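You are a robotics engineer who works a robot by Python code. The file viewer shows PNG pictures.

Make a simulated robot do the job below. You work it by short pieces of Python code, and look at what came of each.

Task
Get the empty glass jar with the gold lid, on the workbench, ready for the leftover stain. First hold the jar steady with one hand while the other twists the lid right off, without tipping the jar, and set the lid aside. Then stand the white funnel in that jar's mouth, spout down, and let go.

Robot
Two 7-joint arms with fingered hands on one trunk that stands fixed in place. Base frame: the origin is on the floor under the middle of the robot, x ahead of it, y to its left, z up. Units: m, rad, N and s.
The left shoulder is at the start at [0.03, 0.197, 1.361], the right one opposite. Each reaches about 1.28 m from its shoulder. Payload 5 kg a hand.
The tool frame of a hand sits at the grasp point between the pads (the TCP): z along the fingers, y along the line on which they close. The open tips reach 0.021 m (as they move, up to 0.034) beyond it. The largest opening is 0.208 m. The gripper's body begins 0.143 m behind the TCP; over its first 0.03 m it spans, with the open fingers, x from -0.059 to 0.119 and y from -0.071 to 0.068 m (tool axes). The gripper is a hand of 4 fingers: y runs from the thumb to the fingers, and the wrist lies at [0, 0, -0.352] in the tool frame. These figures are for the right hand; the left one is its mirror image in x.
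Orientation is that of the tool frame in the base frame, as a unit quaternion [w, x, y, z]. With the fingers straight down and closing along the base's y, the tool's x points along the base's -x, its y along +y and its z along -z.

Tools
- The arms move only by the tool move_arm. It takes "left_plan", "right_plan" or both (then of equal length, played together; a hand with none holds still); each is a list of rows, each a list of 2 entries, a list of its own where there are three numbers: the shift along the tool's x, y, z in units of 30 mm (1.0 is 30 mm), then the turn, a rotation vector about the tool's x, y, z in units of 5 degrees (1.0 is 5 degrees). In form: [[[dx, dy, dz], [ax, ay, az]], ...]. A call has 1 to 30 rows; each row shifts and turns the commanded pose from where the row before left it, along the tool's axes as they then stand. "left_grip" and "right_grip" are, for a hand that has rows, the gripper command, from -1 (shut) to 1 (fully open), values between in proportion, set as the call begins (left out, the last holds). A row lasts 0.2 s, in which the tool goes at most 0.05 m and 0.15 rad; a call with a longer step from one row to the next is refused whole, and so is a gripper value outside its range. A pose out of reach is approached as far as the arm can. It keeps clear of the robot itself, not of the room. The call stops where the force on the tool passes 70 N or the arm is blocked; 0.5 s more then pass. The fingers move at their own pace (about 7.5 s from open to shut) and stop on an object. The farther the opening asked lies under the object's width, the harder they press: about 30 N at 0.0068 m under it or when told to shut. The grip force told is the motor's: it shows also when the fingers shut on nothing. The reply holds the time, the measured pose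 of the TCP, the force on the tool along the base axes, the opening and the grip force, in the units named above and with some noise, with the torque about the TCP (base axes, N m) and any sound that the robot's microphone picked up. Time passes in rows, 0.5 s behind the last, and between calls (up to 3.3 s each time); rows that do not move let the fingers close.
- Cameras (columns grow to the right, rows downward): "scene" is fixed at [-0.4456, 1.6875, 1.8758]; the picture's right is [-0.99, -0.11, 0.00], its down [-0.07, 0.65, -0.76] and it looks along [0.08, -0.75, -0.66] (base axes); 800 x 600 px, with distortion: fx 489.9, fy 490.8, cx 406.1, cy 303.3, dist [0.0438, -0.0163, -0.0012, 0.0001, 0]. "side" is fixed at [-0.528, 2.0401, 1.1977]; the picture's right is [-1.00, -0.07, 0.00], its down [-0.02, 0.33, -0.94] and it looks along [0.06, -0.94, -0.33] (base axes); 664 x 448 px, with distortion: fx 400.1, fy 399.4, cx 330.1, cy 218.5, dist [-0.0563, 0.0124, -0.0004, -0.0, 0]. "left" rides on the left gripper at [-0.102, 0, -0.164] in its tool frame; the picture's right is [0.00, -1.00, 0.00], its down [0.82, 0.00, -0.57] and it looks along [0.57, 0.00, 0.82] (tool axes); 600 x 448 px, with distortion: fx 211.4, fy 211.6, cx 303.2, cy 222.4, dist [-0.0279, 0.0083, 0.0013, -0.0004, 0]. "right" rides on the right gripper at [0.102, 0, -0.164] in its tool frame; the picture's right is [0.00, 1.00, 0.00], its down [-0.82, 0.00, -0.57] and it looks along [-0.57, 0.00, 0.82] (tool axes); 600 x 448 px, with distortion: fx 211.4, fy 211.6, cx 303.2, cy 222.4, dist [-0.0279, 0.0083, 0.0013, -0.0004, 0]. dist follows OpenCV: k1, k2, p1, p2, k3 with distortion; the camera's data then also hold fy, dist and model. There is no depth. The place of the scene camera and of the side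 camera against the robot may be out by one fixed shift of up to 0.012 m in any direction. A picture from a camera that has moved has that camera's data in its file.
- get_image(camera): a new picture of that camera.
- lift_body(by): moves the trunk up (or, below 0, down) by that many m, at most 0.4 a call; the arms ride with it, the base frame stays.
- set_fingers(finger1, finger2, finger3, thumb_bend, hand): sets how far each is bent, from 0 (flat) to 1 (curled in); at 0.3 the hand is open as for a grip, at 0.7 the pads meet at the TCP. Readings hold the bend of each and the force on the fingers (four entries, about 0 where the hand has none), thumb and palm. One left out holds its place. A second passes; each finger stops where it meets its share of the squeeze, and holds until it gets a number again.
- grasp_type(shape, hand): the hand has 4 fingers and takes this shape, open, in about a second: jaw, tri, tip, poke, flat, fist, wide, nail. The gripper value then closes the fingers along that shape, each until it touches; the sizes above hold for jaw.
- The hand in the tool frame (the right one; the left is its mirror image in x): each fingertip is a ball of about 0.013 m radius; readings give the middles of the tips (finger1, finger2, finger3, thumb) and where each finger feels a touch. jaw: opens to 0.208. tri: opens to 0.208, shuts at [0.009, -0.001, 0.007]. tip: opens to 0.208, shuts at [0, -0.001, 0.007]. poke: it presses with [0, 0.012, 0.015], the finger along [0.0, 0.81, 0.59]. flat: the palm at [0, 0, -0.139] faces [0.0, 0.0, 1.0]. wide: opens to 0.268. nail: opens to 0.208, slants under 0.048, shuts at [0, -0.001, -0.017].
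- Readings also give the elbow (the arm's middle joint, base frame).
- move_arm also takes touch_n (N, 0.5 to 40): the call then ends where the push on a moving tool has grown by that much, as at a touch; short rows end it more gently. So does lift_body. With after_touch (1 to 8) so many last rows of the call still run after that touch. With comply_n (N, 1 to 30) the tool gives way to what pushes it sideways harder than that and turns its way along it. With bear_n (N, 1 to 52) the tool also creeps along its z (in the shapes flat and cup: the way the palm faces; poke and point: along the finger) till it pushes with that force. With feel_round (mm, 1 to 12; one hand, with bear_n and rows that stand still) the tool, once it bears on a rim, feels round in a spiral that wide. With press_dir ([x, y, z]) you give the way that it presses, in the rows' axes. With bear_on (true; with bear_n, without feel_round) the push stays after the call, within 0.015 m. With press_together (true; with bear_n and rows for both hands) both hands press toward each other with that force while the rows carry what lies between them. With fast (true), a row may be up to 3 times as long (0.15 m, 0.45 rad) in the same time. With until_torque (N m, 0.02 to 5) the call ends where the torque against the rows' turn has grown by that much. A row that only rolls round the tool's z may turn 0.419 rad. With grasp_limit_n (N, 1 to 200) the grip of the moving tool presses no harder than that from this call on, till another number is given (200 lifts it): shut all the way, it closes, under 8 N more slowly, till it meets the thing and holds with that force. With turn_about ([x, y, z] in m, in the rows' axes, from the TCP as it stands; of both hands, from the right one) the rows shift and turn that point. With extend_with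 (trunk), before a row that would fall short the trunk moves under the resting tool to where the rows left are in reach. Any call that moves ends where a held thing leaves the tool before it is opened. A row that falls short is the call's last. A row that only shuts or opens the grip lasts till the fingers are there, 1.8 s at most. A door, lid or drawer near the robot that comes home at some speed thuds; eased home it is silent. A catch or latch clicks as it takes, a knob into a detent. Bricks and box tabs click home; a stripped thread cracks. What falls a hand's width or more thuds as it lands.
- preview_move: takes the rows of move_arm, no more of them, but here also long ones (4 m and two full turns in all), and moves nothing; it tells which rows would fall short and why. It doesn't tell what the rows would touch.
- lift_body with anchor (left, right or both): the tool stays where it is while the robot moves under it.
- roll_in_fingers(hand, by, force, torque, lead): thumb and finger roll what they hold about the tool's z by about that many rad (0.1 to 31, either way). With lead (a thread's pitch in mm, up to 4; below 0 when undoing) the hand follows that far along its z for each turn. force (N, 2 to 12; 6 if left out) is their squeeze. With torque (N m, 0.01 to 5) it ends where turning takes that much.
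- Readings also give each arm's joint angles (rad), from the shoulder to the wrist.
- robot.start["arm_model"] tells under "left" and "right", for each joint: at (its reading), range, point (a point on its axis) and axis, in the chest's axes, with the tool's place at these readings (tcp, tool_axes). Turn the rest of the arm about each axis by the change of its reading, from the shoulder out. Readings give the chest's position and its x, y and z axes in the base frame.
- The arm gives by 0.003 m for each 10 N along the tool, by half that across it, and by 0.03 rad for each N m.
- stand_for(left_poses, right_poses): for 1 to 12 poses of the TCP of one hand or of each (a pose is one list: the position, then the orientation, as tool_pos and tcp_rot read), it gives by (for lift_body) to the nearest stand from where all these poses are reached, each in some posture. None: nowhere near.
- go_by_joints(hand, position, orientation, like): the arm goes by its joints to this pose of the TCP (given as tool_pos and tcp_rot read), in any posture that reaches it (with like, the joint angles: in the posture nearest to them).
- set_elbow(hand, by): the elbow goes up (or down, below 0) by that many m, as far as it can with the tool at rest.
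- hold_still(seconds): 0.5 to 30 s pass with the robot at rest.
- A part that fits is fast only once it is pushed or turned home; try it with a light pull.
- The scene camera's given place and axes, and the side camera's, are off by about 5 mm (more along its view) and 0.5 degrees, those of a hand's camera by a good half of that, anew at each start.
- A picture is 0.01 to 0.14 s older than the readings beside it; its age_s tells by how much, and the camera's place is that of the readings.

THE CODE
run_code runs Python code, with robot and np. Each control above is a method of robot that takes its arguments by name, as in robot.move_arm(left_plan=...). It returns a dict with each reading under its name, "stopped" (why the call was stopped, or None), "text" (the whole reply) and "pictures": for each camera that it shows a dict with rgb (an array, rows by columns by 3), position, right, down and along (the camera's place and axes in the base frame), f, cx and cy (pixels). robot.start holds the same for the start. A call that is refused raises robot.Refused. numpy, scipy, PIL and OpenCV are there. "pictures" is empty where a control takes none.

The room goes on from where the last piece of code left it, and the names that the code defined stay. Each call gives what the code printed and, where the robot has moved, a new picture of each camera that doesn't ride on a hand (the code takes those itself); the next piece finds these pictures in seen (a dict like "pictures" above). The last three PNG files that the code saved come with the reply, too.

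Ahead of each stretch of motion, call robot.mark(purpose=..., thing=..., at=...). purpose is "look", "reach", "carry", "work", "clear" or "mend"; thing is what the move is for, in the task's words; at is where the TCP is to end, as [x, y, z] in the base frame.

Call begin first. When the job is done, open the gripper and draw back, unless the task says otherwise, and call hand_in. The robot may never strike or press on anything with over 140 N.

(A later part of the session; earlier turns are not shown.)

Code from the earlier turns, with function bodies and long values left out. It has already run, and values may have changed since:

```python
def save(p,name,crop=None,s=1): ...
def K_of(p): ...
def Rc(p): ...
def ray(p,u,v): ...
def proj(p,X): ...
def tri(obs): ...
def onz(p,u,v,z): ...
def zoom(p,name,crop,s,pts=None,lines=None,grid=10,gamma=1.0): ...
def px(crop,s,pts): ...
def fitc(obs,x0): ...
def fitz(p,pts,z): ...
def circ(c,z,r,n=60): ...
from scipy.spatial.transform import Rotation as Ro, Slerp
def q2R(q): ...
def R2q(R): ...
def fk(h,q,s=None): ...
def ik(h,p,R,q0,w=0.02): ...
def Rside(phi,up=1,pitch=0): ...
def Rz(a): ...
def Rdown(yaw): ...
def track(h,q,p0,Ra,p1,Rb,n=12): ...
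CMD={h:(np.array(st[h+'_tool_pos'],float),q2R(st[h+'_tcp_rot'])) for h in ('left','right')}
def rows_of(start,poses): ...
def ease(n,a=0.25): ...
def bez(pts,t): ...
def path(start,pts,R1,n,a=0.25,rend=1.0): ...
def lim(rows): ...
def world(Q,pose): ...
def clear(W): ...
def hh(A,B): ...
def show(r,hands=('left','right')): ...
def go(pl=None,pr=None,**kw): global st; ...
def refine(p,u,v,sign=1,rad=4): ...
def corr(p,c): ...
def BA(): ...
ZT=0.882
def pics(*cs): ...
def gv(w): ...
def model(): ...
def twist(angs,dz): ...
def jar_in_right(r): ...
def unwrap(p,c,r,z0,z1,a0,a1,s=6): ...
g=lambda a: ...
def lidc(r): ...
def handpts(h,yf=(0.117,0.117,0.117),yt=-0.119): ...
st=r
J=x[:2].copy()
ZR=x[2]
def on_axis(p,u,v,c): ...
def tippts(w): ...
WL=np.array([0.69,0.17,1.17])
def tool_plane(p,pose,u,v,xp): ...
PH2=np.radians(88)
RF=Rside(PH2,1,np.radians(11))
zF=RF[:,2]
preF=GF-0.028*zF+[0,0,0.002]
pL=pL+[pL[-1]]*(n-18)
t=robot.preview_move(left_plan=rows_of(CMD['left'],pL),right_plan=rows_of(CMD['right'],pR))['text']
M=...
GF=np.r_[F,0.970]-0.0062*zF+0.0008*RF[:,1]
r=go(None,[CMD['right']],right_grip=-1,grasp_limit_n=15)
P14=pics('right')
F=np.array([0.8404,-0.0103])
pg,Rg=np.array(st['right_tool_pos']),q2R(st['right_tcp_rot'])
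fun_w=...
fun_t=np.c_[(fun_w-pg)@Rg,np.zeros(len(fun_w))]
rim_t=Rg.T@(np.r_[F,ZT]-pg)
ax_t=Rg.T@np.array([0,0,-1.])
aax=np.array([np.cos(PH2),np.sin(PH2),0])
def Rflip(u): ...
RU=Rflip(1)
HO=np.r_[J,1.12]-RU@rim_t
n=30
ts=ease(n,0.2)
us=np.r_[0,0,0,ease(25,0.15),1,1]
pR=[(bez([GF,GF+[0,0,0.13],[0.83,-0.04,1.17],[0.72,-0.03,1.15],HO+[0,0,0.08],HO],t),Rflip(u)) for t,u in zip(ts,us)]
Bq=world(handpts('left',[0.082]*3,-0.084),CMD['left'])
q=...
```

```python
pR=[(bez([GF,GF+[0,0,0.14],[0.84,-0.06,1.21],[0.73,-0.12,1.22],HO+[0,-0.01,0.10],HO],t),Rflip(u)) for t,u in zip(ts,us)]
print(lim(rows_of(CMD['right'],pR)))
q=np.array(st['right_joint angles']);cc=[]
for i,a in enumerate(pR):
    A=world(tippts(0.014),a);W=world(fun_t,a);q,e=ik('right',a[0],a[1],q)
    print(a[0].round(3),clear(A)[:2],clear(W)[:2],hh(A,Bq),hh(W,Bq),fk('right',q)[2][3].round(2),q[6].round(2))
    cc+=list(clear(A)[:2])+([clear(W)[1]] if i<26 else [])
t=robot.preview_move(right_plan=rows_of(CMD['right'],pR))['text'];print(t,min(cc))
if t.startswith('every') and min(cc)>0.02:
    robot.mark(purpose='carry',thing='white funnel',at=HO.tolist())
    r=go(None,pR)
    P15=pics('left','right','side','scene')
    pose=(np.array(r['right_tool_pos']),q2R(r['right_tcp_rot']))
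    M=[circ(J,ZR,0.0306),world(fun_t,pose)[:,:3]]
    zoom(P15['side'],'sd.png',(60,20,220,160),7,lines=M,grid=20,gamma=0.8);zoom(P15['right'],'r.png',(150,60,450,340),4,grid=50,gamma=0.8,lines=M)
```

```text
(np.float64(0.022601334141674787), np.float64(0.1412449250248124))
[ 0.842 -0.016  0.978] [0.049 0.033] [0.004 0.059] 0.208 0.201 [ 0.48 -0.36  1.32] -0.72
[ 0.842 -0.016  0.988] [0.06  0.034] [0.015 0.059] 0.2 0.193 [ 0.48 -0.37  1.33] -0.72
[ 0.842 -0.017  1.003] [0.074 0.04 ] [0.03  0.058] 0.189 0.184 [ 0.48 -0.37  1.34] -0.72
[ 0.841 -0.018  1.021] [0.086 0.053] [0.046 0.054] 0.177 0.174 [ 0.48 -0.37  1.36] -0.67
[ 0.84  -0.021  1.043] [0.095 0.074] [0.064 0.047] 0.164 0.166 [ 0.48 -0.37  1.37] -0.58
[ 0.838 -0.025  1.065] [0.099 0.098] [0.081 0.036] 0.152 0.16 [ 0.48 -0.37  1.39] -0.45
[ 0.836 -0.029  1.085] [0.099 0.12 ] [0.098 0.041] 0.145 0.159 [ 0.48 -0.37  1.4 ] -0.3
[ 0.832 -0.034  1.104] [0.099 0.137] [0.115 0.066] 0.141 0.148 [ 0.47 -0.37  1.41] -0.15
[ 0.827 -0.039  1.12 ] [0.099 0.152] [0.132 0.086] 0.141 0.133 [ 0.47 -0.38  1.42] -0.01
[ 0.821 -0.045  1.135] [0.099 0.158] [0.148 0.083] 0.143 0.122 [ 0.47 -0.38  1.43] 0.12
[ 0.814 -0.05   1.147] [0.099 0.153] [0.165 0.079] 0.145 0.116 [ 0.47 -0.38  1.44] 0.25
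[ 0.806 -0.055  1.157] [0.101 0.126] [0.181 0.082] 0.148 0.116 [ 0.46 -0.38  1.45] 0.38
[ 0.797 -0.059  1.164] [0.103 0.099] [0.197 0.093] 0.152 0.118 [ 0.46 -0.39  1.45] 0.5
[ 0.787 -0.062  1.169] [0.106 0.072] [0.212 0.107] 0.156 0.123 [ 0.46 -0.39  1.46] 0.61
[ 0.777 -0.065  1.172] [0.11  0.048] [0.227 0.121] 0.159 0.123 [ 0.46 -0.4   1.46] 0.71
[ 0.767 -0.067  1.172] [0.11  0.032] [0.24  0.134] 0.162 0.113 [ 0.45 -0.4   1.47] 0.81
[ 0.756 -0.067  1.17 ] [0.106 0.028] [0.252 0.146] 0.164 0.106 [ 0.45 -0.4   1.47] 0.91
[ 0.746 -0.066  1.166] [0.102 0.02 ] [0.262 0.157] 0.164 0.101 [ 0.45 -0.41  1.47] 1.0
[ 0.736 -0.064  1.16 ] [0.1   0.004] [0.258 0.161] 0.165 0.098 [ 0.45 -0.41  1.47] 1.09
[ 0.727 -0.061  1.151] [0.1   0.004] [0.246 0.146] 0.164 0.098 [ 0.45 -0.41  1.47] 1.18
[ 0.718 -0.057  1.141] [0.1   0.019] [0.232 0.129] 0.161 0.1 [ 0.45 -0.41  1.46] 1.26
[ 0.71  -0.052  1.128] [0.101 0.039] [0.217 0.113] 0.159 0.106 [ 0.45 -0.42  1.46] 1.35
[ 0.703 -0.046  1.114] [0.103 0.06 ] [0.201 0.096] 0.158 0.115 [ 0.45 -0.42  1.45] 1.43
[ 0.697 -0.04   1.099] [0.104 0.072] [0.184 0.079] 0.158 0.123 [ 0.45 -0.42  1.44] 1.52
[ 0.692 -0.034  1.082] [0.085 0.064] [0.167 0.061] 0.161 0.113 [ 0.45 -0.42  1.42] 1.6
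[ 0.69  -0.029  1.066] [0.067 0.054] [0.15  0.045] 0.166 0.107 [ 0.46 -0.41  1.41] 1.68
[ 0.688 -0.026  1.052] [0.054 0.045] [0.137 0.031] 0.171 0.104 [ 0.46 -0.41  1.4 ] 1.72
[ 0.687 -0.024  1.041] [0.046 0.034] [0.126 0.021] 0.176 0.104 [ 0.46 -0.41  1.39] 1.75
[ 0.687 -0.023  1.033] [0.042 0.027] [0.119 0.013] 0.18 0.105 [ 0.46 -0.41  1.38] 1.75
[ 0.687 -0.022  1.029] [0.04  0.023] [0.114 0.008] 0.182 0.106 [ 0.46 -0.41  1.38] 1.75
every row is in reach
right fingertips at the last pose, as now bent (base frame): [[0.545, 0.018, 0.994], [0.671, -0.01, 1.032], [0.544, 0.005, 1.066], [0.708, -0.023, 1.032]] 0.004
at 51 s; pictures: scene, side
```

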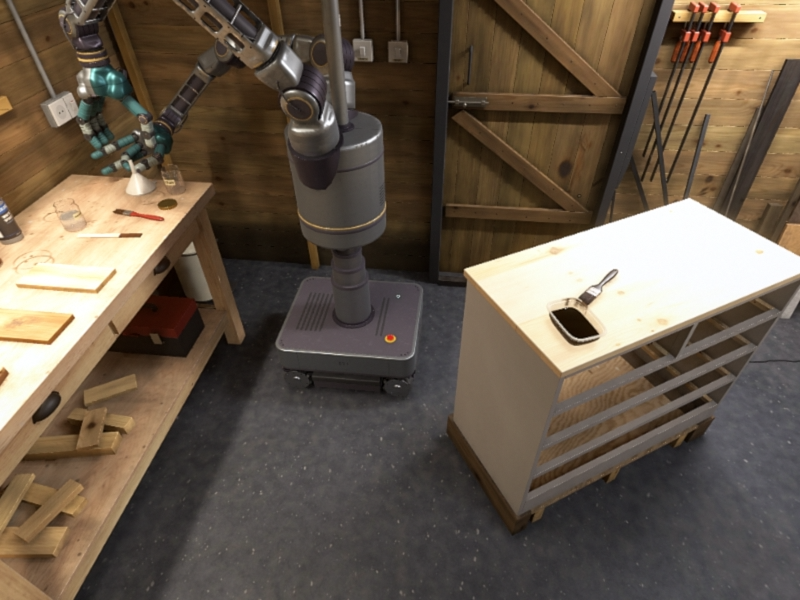

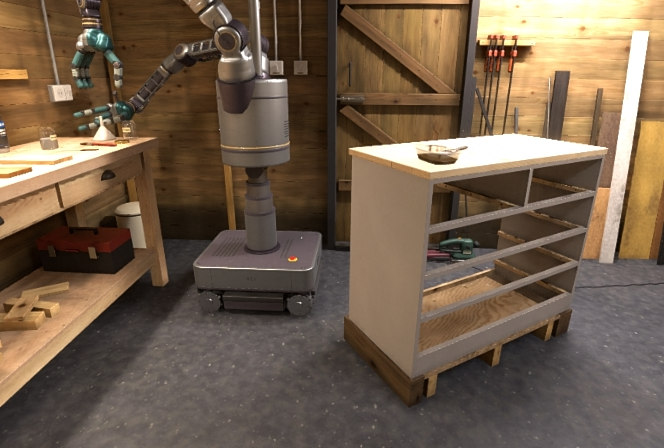

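```python
us=np.r_[0,0,ease(24,0.12),1,1,1,1]
pR=[(bez([GF,GF+[0,0,0.15],[0.86,-0.04,1.18],[0.82,-0.08,1.22],HO+[0.01,-0.01,0.13],HO],t),Rflip(u)) for t,u in zip(ts,us)]
print(lim(rows_of(CMD['right'],pR)))
q=np.array(st['right_joint angles']);cc=[]
for i,a in enumerate(pR):
    A=world(tippts(0.014),a);W=world(fun_t,a);q,e=ik('right',a[0],a[1],q)
    print(a[0].round(3),clear(A)[:2],clear(W)[:2],hh(A,Bq),hh(W,Bq),fk('right',q)[2][3].round(2),q[6].round(2))
    cc+=list(clear(A)[:2])+([clear(W)[1]] if i<26 else [])
t=robot.preview_move(right_plan=rows_of(CMD['right'],pR))['text'];print(t,min(cc))
if t.startswith('every') and min(cc)>0.02:
    robot.mark(purpose='carry',thing='white funnel',at=HO.tolist())
    r=go(None,pR)
    P15=pics('left','right','side','scene')
    pose=(np.array(r['right_tool_pos']),q2R(r['right_tcp_rot']))
    M=[circ(J,ZR,0.0306),world(fun_t,pose)[:,:3]]
    zoom(P15['side'],'sd.png',(60,20,220,160),7,lines=M,grid=20,gamma=0.8);zoom(P15['right'],'r.png',(150,60,450,340),4,grid=50,gamma=0.8,lines=M)
```

```text
(np.float64(0.021285775904262144), np.float64(0.1432433197759445))
[ 0.842 -0.016  0.978] [0.049 0.033] [0.005 0.059] 0.208 0.2 [ 0.48 -0.36  1.32] -0.72
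[ 0.842 -0.016  0.989] [0.06  0.035] [0.016 0.059] 0.199 0.193 [ 0.48 -0.37  1.33] -0.72
[ 0.842 -0.017  1.004] [0.068 0.043] [0.029 0.055] 0.188 0.184 [ 0.48 -0.37  1.34] -0.67
[ 0.842 -0.017  1.023] [0.071 0.061] [0.043 0.047] 0.174 0.174 [ 0.48 -0.37  1.35] -0.56
[ 0.843 -0.019  1.044] [0.07  0.085] [0.058 0.037] 0.16 0.167 [ 0.48 -0.36  1.37] -0.4
[ 0.843 -0.021  1.065] [0.071 0.109] [0.077 0.033] 0.149 0.163 [ 0.48 -0.36  1.38] -0.24
[ 0.843 -0.024  1.084] [0.072 0.13 ] [0.095 0.054] 0.142 0.153 [ 0.48 -0.36  1.38] -0.08
[ 0.843 -0.026  1.101] [0.073 0.146] [0.113 0.079] 0.138 0.132 [ 0.48 -0.36  1.39] 0.08
[ 0.842 -0.03   1.116] [0.075 0.157] [0.132 0.088] 0.137 0.115 [ 0.48 -0.36  1.39] 0.23
[ 0.84  -0.033  1.13 ] [0.078 0.162] [0.151 0.083] 0.136 0.102 [ 0.48 -0.36  1.4 ] 0.37
[ 0.837 -0.036  1.141] [0.082 0.139] [0.17  0.083] 0.136 0.093 [ 0.48 -0.36  1.4 ] 0.51
[ 0.832 -0.039  1.151] [0.088 0.112] [0.189 0.091] 0.138 0.09 [ 0.48 -0.37  1.41] 0.64
[ 0.827 -0.042  1.159] [0.096 0.085] [0.208 0.104] 0.139 0.089 [ 0.48 -0.37  1.41] 0.76
[ 0.821 -0.044  1.165] [0.105 0.058] [0.226 0.121] 0.141 0.092 [ 0.47 -0.37  1.42] 0.87
[ 0.813 -0.046  1.169] [0.105 0.036] [0.243 0.138] 0.143 0.097 [ 0.47 -0.38  1.43] 0.98
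[ 0.805 -0.048  1.171] [0.106 0.026] [0.26  0.154] 0.144 0.099 [ 0.47 -0.38  1.43] 1.08
[ 0.795 -0.048  1.171] [0.109 0.034] [0.271 0.169] 0.144 0.093 [ 0.46 -0.39  1.44] 1.17
[ 0.784 -0.048  1.169] [0.113 0.012] [0.265 0.182] 0.142 0.089 [ 0.46 -0.4   1.45] 1.26
[ 0.773 -0.047  1.165] [0.118 0.013] [0.257 0.169] 0.142 0.088 [ 0.46 -0.4   1.45] 1.35
[ 0.761 -0.046  1.158] [0.125 0.019] [0.248 0.154] 0.141 0.089 [ 0.45 -0.4   1.45] 1.43
[ 0.749 -0.044  1.149] [0.131 0.031] [0.237 0.138] 0.142 0.092 [ 0.45 -0.41  1.45] 1.51
[ 0.737 -0.041  1.139] [0.138 0.052] [0.225 0.122] 0.144 0.098 [ 0.45 -0.41  1.45] 1.58
[ 0.725 -0.038  1.125] [0.122 0.072] [0.21  0.105] 0.144 0.107 [ 0.45 -0.42  1.45] 1.66
[ 0.714 -0.034  1.11 ] [0.102 0.087] [0.195 0.089] 0.147 0.106 [ 0.45 -0.42  1.44] 1.73
[ 0.704 -0.031  1.092] [0.083 0.081] [0.177 0.071] 0.153 0.103 [ 0.45 -0.42  1.43] 1.77
[ 0.696 -0.027  1.074] [0.066 0.066] [0.159 0.053] 0.16 0.1 [ 0.45 -0.42  1.42] 1.78
[ 0.692 -0.025  1.058] [0.055 0.051] [0.143 0.037] 0.167 0.1 [ 0.45 -0.42  1.4 ] 1.77
[ 0.689 -0.024  1.044] [0.047 0.038] [0.13  0.024] 0.174 0.102 [ 0.46 -0.42  1.39] 1.76
[ 0.688 -0.023  1.035] [0.042 0.028] [0.12  0.014] 0.179 0.104 [ 0.46 -0.42  1.38] 1.75
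[ 0.687 -0.022  1.029] [0.04  0.023] [0.114 0.008] 0.182 0.106 [ 0.46 -0.42  1.38] 1.75
every row is in reach
right fingertips at the last pose, as now bent (base frame): [[0.545, 0.018, 0.994], [0.671, -0.01, 1.032], [0.543, 0.005, 1.067], [0.708, -0.023, 1.032]] 0.012
at 51 s; pictures: scene, side
```

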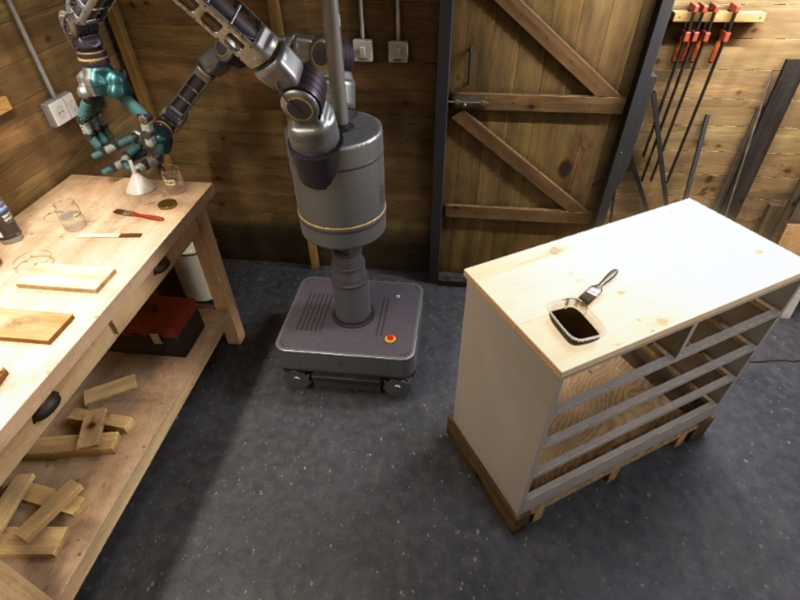

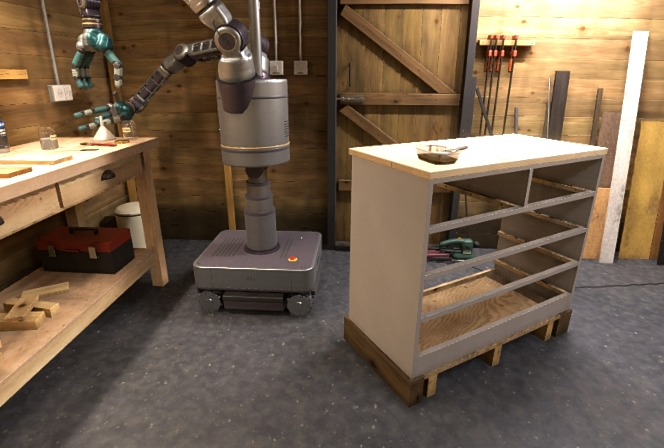

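```python
pR=[(bez([GF,GF+[0,0,0.15],[0.86,-0.04,1.19],[0.81,-0.08,1.25],HO+[0.01,-0.01,0.145],HO],t),Rflip(u)) for t,u in zip(ts,us)]
print(lim(rows_of(CMD['right'],pR)));cc=[]
for i,a in enumerate(pR):
    A=world(tippts(0.014),a);W=world(fun_t,a)
    cc+=list(clear(A)[:2])+([clear(W)[1]] if i<26 else [])+[hh(A,Bq),hh(W,Bq)]
t=robot.preview_move(right_plan=rows_of(CMD['right'],pR))['text'];print(t,min(cc))
if t.startswith('every') and min(cc)>0.02:
    robot.mark(purpose='carry',thing='white funnel',at=HO.tolist())
    r=go(None,pR)
    P15=pics('left','right','side','scene')
    pose=(np.array(r['right_tool_pos']),q2R(r['right_tcp_rot']))
    M=[circ(J,ZR,0.0306),world(fun_t,pose)[:,:3]]
    zoom(P15['side'],'sd.png',(60,20,220,160),7,lines=M,grid=20,gamma=0.8);zoom(P15['right'],'r.png',(150,60,450,340),4,grid=50,gamma=0.8,lines=M)
```

```text
(np.float64(0.022614891537002416), np.float64(0.1432433197759445))
every row is in reach
right fingertips at the last pose, as now bent (base frame): [[0.545, 0.018, 0.994], [0.671, -0.01, 1.032], [0.544, 0.004, 1.066], [0.708, -0.023, 1.031]] 0.023
stopped: None clock 57.8 chest [0.0058, -0.0001, 1.3582]
left {'tool_pos': [0.6867, 0.1695, 1.1714], 'tcp_rot': [0.0, 0.706, 0.709, 0.001], 'ft_force': [-0.2, 1.1, 0.4], 'ft_torque': [-0.01, 0.02, -0.04], 'width': 0.1374, 'finger_force': 0.1, 'shape': 'jaw', 'bend': [0.44, 0.44, 0.44, 0.44], 'finger forces': [0.1, 0.0, 0.0, 0.0, 0.0, 0.0], 'fingertips': [[-0.0367, 0.081, 0.008], [-0.0008, 0.0825, 0.0084], [0.0366, 0.082, 0.0079], [-0.0001, -0.0843, 0.0051]], 'joint angles': [0.01, 0.545, 0.185, 1.7, -0.527, 1.021, 0.461], 'elbow': [0.313, 0.3245, 1.7291]}
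   meas-cmd [-0.0033 -0.0005  0.0014] [ 0.001 -0.001  0.004]
right {'tool_pos': [0.6866, -0.0223, 1.0317], 'tcp_rot': [0.611, -0.39, 0.504, 0.47], 'ft_force': [0.2, 0.4, -0.6], 'ft_torque': [0.04, 0.0, -0.03], 'width': 0.0134, 'finger_force': 15.2, 'shape': 'tip', 'bend': [0.25, 0.68, 0.26, 0.67], 'finger forces': [0.0, 12.8, 0.0, 0.0, 13.0, 0.1], 'fingertips': [[0.0358, 0.1239, 0.0059], [0.0004, 0.0174, 0.0085], [-0.0372, 0.1237, 0.0057], [-0.0003, -0.0212, 0.0042]], 'touch': [None, [0.0001, 0.0087, 0.008], None, [-0.0004, -0.0096, 0.0051]], 'joint angles': [0.419, 1.272, -0.063, 1.595, 1.372, 1.531, 1.735], 'elbow': [0.4551, -0.4117, 1.3869]}
   meas-cmd [-0.0004 -0.0002  0.0029] [-0.003 -0.002  0.005]
right joints allow a turn about the tool's z of [1.222, -5.934]
at 58 s; pictures: scene, side, sd.png, r.png
```

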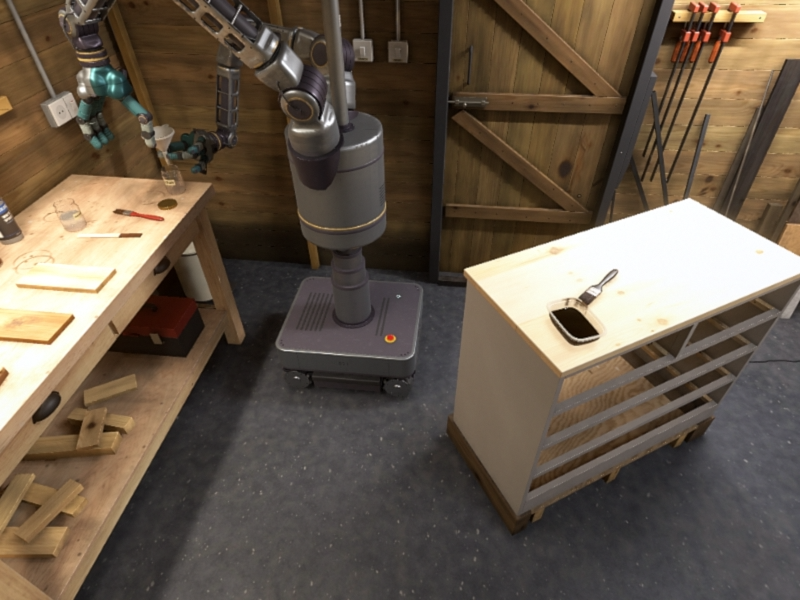

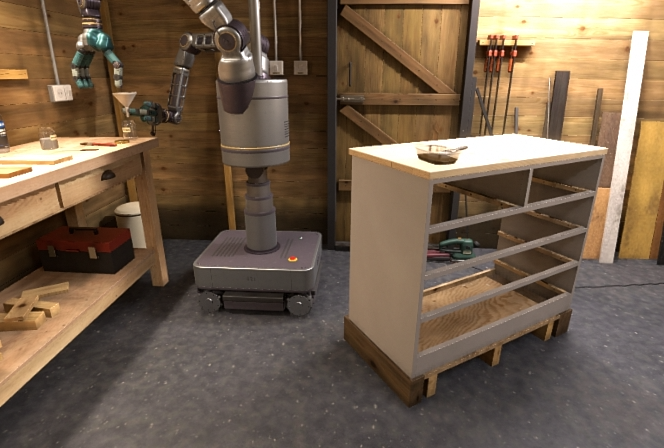

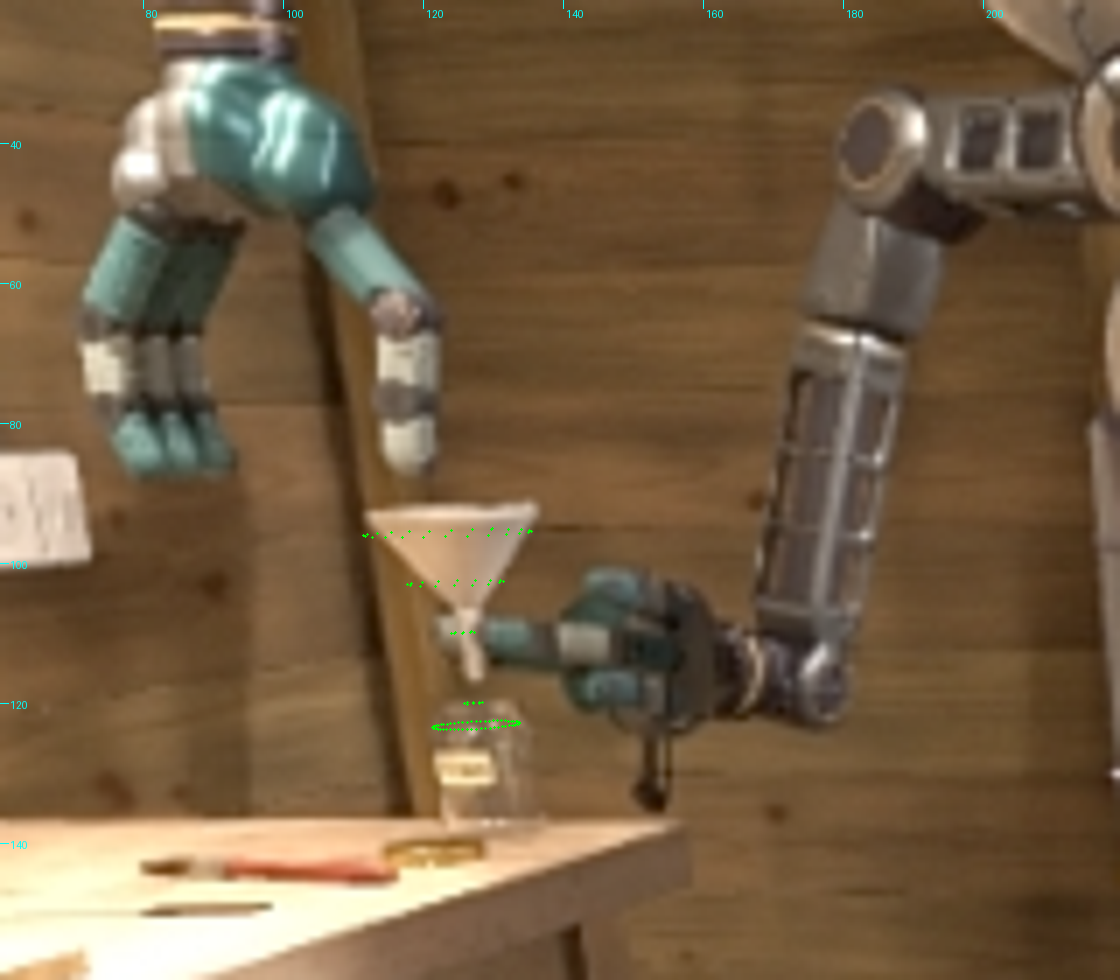

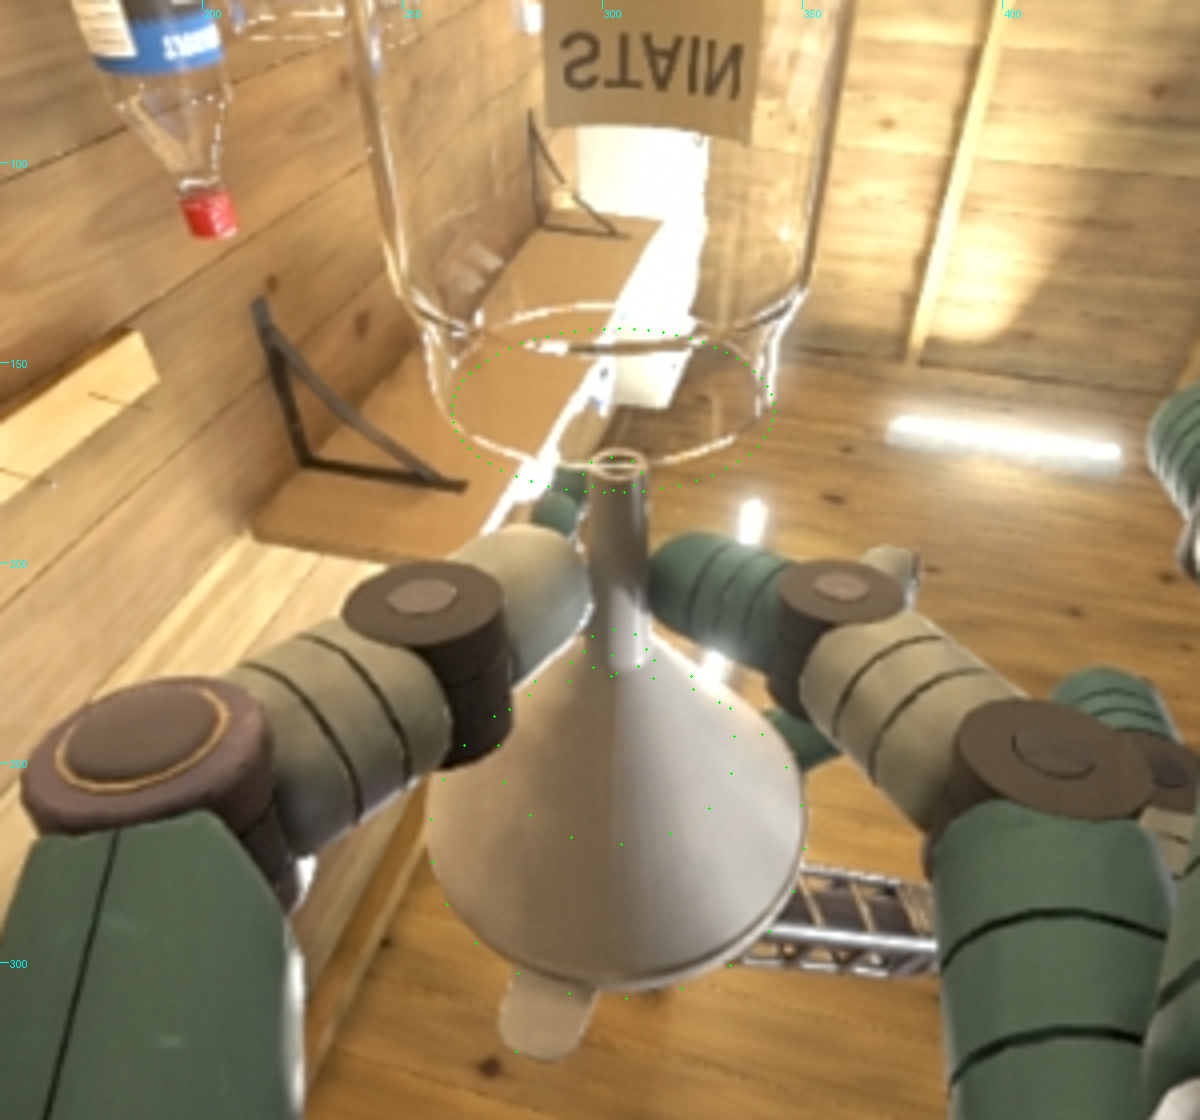

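```python
rimc=pose[0]+pose[1]@rim_t;tab=world(fun_t,pose)[-1,:3];print(rimc,pose[1]@ax_t,np.degrees(np.arctan2(*(tab-rimc)[[1,0]])))
RL=Rdown(np.radians(-68))
hov=rimc+[0.002,0,0.036]
pL=path(CMD['left'],[[0.69,0.06,1.185],np.r_[hov[:2],1.19],hov],RL,11,a=0.35)
print(lim(rows_of(CMD['left'],pL)))
W=world(fun_t,pose);A=world(tippts(0.014),pose)
cc=[(hh(world(handpts('left',[0.082]*3,-0.084),b),W),hh(world(handpts('left',[0.082]*3,-0.084),b),A)) for b in pL];print(np.array(cc).T)
t=robot.preview_move(left_plan=rows_of(CMD['left'],pL))['text'];print(t)
if t.startswith('every') and np.min(cc)>0.02:
    robot.mark(purpose='reach',thing='white funnel',at=(rimc+[0,0,0.005]).tolist())
    r=go(pL,None)
    P16=pics('left','right','side','scene')
    pose=(np.array(r['right_tool_pos']),q2R(r['right_tcp_rot']));poseL=(np.array(r['left_tool_pos']),q2R(r['left_tcp_rot']))
    tipsL=np.array(r['left_fingertips'])@poseL[1].T+poseL[0]
    rimc=pose[0]+pose[1]@rim_t
    M=[circ(J,ZR,0.0306),world(fun_t,pose)[:,:3],circ(rimc,rimc[2],0.0574)]
    zoom(P16['left'],'l.png',(170,90,440,300),4,lines=M,pts=tipsL,grid=20,gamma=0.8);zoom(P16['right'],'r.png',(180,110,430,340),5,grid=20,gamma=0.8,lines=M,pts=tipsL)
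    zoom(P16['side'],'sd.png',(80,50,180,150),10,lines=M,pts=tipsL,grid=20,gamma=0.8)
```

```text
[ 0.6886 -0.0156  1.1229] [-0.0053  0.0057  1.    ] -84.48120178695716
(np.float64(0.03274122103408026), np.float64(0.0466118201620432))
[[0.098 0.085 0.07  0.058 0.049 0.043 0.039 0.034 0.03  0.026 0.024]
 [0.175 0.164 0.145 0.127 0.117 0.112 0.11  0.106 0.101 0.097 0.095]]
every row is in reach
left fingertips at the last pose, as now bent (base frame): [[0.778, -0.02, 1.154], [0.765, 0.015, 1.153], [0.751, 0.049, 1.154], [0.611, -0.048, 1.155]]
stopped: None clock 61.1 chest [0.0067, -0.0012, 1.3586]
left {'tool_pos': [0.6893, -0.0167, 1.1637], 'tcp_rot': [0.0, 0.556, 0.831, 0.001], 'ft_force': [0.3, 0.4, 0.2], 'ft_torque': [-0.03, 0.0, 0.01], 'width': 0.1374, 'finger_force': 0.0, 'shape': 'jaw', 'bend': [0.44, 0.44, 0.44, 0.44], 'finger forces': [0.0, 0.0, 0.0, 0.0, 0.1, 0.0], 'fingertips': [[-0.0367, 0.081, 0.008], [-0.0008, 0.0825, 0.0084], [0.0366, 0.082, 0.0079], [-0.0001, -0.0843, 0.0051]], 'joint angles': [-0.281, 0.707, 0.131, 1.597, -0.485, 1.031, 1.068], 'elbow': [0.3605, 0.2151, 1.7103]}
   meas-cmd [-0.0013 -0.0011  0.0048] [ 0.002 -0.001  0.007]
right {'tool_pos': [0.6855, -0.0224, 1.0304], 'tcp_rot': [0.612, -0.386, 0.504, 0.471], 'ft_force': [0.4, 0.0, -0.4], 'ft_torque': [-0.01, 0.02, 0.0], 'width': 0.0134, 'finger_force': 15.0, 'shape': 'tip', 'bend': [0.25, 0.68, 0.26, 0.67], 'finger forces': [0.1, 12.8, 0.0, 0.0, 12.9, 0.1], 'fingertips': [[0.0358, 0.1239, 0.0059], [0.0004, 0.0174, 0.0085], [-0.0372, 0.1237, 0.0057], [-0.0003, -0.0212, 0.0042]], 'touch': [None, [0.0001, 0.0082, 0.008], None, [0.0004, -0.009, 0.0047]], 'joint angles': [0.421, 1.274, -0.061, 1.595, 1.372, 1.534, 1.737], 'elbow': [0.4582, -0.4134, 1.3817]}
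   meas-cmd [-0.0015 -0.0003  0.0016] [0.003 0.002 0.001]
left joints allow a turn about the tool's z of [4.538, -2.967]
at 61 s; pictures: scene, side, l.png, r.png, sd.png
```

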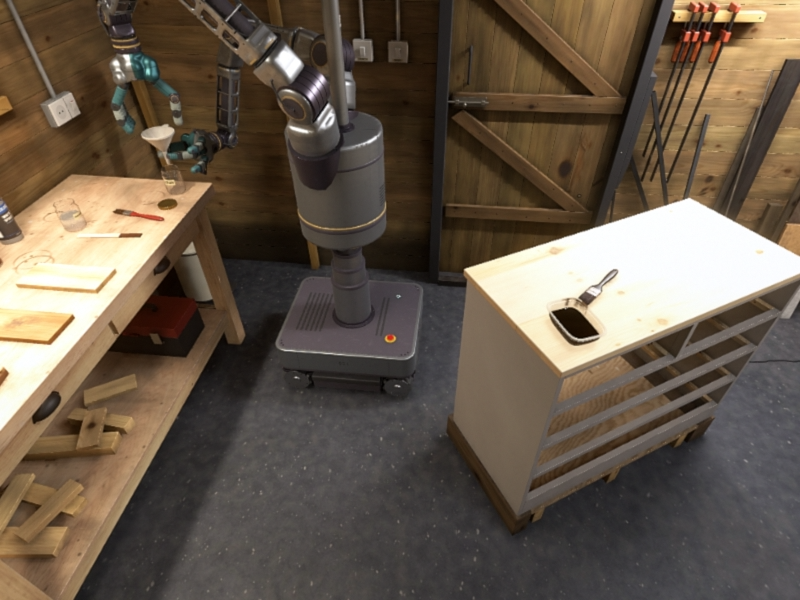

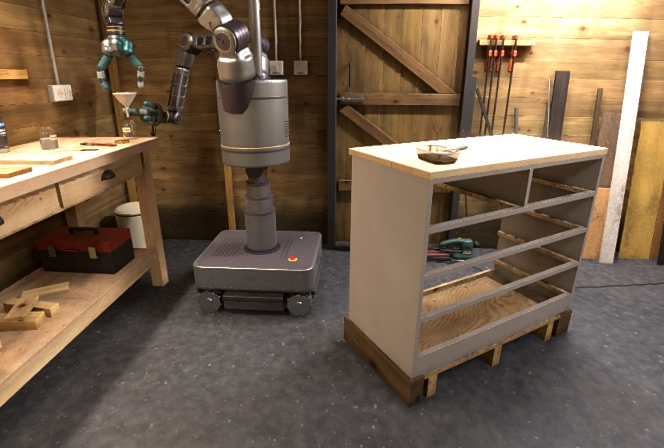

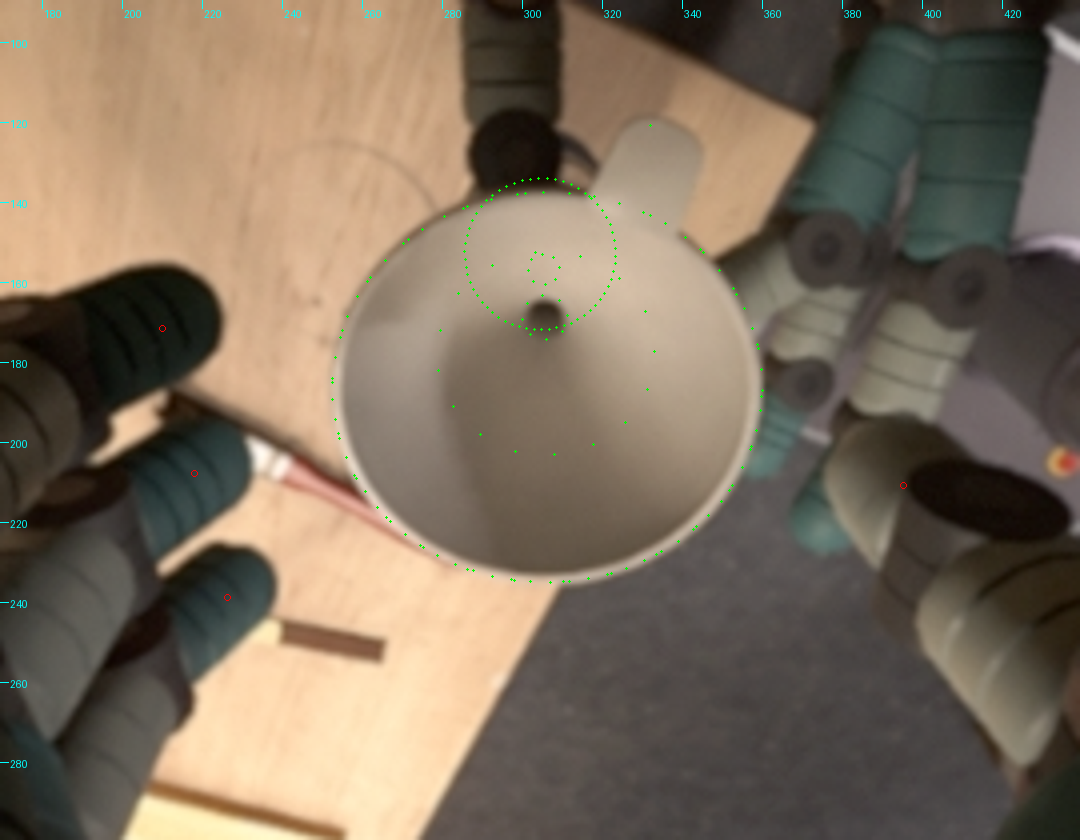

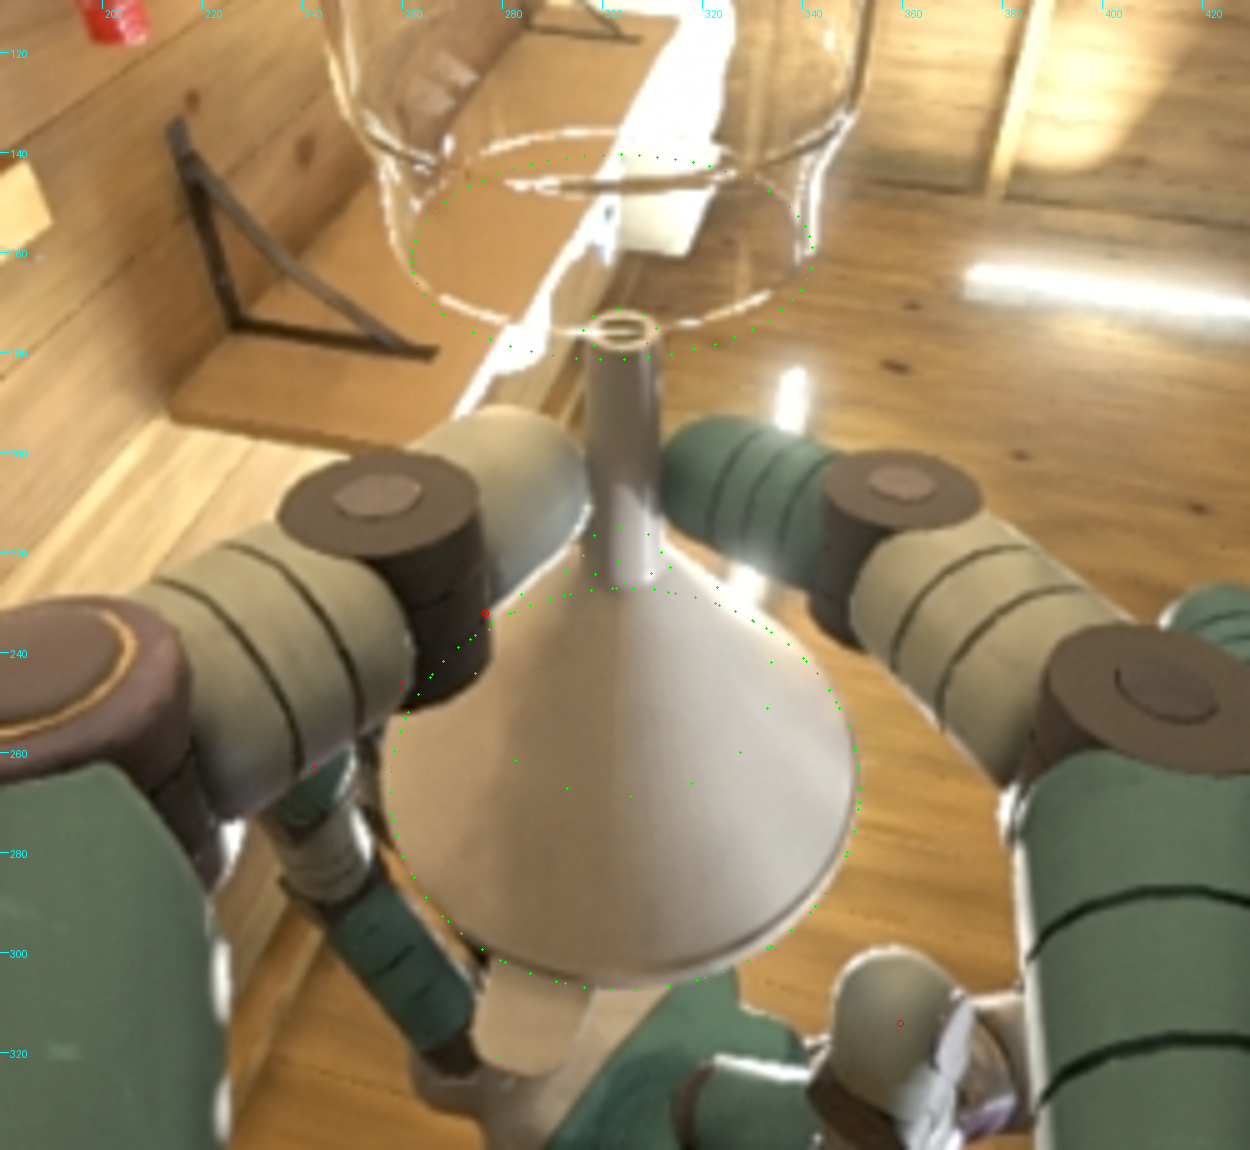

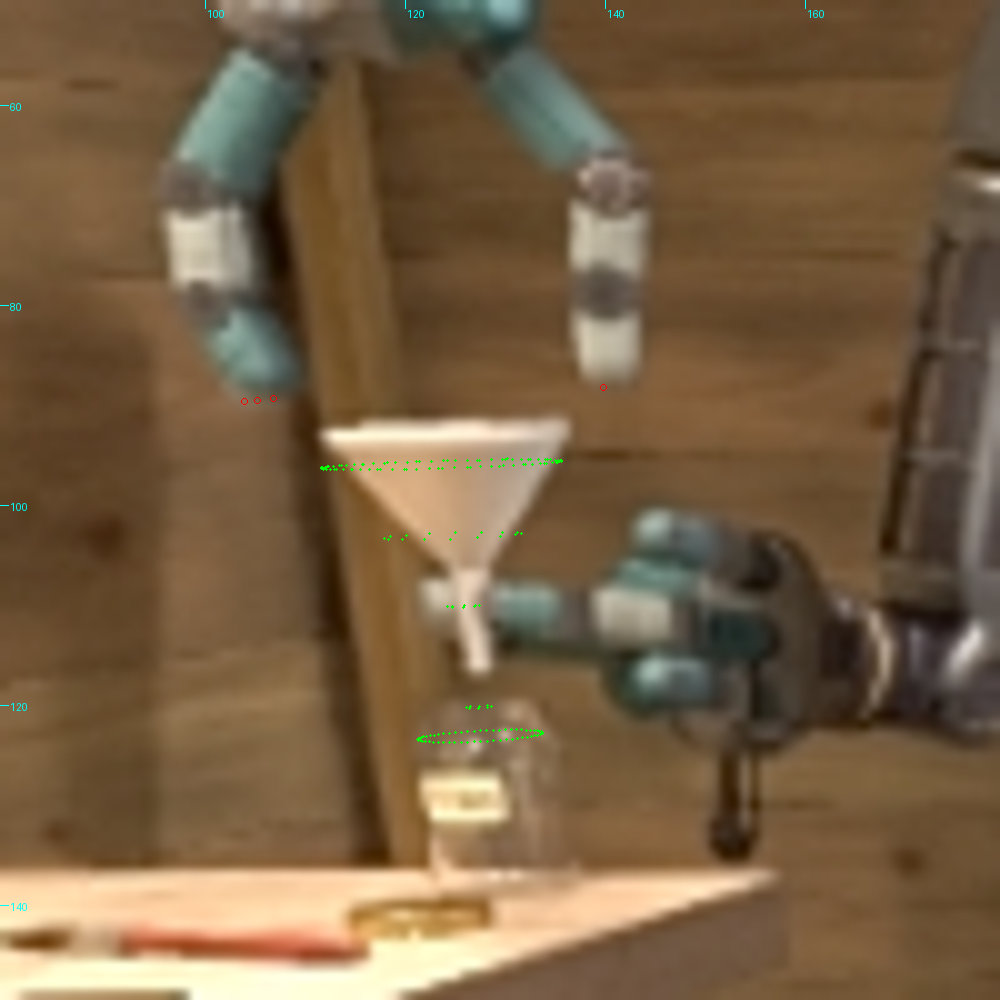

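```python
print(rimc)
GL=rimc+[0,0,0.003]+0.0015*RL[:,1]-np.array([-0.0013,-0.0008,0.003])
robot.mark(purpose='reach',thing='white funnel',at=GL.tolist())
r=go(path(CMD['left'],[GL],RL,5,a=0.4),None,left_grip=gv(0.127))
def rim_in_left(r):
    c=np.array(r['right_tool_pos'])+q2R(r['right_tcp_rot'])@rim_t
    v=q2R(r['left_tcp_rot']).T@(c-np.array(r['left_tool_pos']));print('rim in left',v);return v
v=rim_in_left(r)
if abs(v[2]-0.003)<0.002 and np.linalg.norm(v[:2]-[0,-0.0015])<0.003:
    r=go([CMD['left']],None,left_grip=-1,grasp_limit_n=7);rim_in_left(r)
def look(r):
    global P17,pose,poseL,tipsL
    P17=pics('left','right','side','scene')
    pose=(np.array(r['right_tool_pos']),q2R(r['right_tcp_rot']));poseL=(np.array(r['left_tool_pos']),q2R(r['left_tcp_rot']))
    tipsL=np.array(r['left_fingertips'])@poseL[1].T+poseL[0]
look(r)
M=[circ(J,ZR,0.0306),world(fun_t,pose)[:,:3]]
zoom(P17['left'],'l.png',(170,100,440,310),4,lines=M,pts=tipsL,grid=20,gamma=0.8);zoom(P17['right'],'r.png',(180,110,430,340),5,grid=20,gamma=0.8,lines=M,pts=tipsL)
zoom(P17['side'],'sd.png',(80,50,180,150),10,grid=20,gamma=0.8)
```

```text
[ 0.6878 -0.0163  1.1216]
stopped: None clock 62.6 chest [0.0066, -0.0011, 1.3586]
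left {'tool_pos': [0.6895, -0.0149, 1.1236], 'tcp_rot': [-0.001, 0.556, 0.831, 0.002], 'ft_force': [0.2, 1.5, 0.2], 'ft_torque': [0.03, 0.0, -0.02], 'width': 0.1259, 'finger_force': 0.2, 'shape': 'jaw', 'bend': [0.46, 0.46, 0.46, 0.46], 'finger forces': [0.1, 0.0, 0.0, 0.1, 0.1, 0.0], 'fingertips': [[-0.0367, 0.0757, 0.008], [-0.0001, 0.076, 0.0092], [0.0376, 0.0764, 0.0086], [0.0, -0.0784, 0.0063]], 'joint angles': [-0.274, 0.742, 0.112, 1.625, -0.501, 0.969, 1.079], 'elbow': [0.3707, 0.2114, 1.6953]}
   meas-cmd [-0.001   0.0001  0.002 ] [ 0.004 -0.001  0.007]
right {'tool_pos': [0.6855, -0.0224, 1.0306], 'tcp_rot': [0.612, -0.387, 0.504, 0.472], 'ft_force': [1.0, 0.1, 0.4], 'ft_torque': [-0.03, 0.02, -0.02], 'width': 0.0134, 'finger_force': 14.8, 'shape': 'tip', 'bend': [0.25, 0.68, 0.26, 0.67], 'finger forces': [0.0, 12.8, 0.1, 0.0, 12.9, 0.0], 'fingertips': [[0.0358, 0.1239, 0.0059], [0.0004, 0.0174, 0.0085], [-0.0372, 0.1237, 0.0057], [-0.0003, -0.0212, 0.0042]], 'touch': [None, [-0.0006, 0.0091, 0.0075], None, [-0.0002, -0.0094, 0.0051]], 'joint angles': [0.421, 1.274, -0.061, 1.595, 1.372, 1.534, 1.737], 'elbow': [0.4582, -0.4134, 1.3817]}
   meas-cmd [-0.0015 -0.0003  0.0018] [0.003 0.001 0.003]
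left joints allow a turn about the tool's z of [4.538, -2.967]
rim in left [-0.0007 -0.0021  0.0018]
stopped: None clock 65.0 chest [0.0067, -0.0012, 1.3586]
left {'tool_pos': [0.6895, -0.0153, 1.1237], 'tcp_rot': [0.0, 0.556, 0.831, 0.001], 'ft_force': [0.2, -0.3, 0.7], 'mean force': [0.13, 0.0, 0.07], 'ft_torque': [0.0, 0.02, 0.02], 'width': 0.1004, 'finger_force': 7.0, 'shape': 'jaw', 'bend': [0.54, 0.5, 0.54, 0.49], 'finger forces': [2.4, 1.5, 2.5, 0.0, 6.3, 0.0], 'fingertips': [[-0.0375, 0.0551, 0.008], [-0.0005, 0.0658, 0.0081], [0.037, 0.0544, 0.0081], [-0.0002, -0.0721, 0.0053]], 'touch': [[-0.0302, 0.0468, 0.0092], [0.0012, 0.0534, 0.0081], [0.0319, 0.044, 0.0087], [-0.0013, -0.058, 0.0062]], 'joint angles': [-0.274, 0.742, 0.113, 1.625, -0.501, 0.967, 1.079], 'elbow': [0.3707, 0.2114, 1.6953]}
   meas-cmd [-0.001  -0.0003  0.0021] [ 0.002 -0.001  0.007]
right {'tool_pos': [0.6854, -0.0226, 1.0307], 'tcp_rot': [0.612, -0.386, 0.504, 0.471], 'ft_force': [-1.1, -0.5, 1.3], 'mean force': [-0.16, -0.11, -0.29], 'ft_torque': [-0.03, 0.01, 0.0], 'width': 0.0139, 'finger_force': 15.2, 'shape': 'tip', 'bend': [0.25, 0.68, 0.26, 0.67], 'finger forces': [0.0, 13.4, 0.0, 0.0, 13.0, 0.0], 'fingertips': [[0.0358, 0.1239, 0.0059], [0.0004, 0.0174, 0.0085], [-0.0372, 0.1237, 0.0057], [-0.0003, -0.0212, 0.0042]], 'touch': [None, [0.0001, 0.0079, 0.0073], None, [0.0001, -0.0089, 0.0051]], 'joint angles': [0.422, 1.274, -0.061, 1.595, 1.372, 1.534, 1.737], 'elbow': [0.4582, -0.4134, 1.3817]}
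   meas-cmd [-0.0016 -0.0005  0.0019] [0.003 0.002 0.001]
left joints allow a turn about the tool's z of [4.538, -2.967]
rim in left [-0.0005 -0.0021  0.0018]
at 65 s; pictures: scene, side, l.png, r.png, sd.png
```

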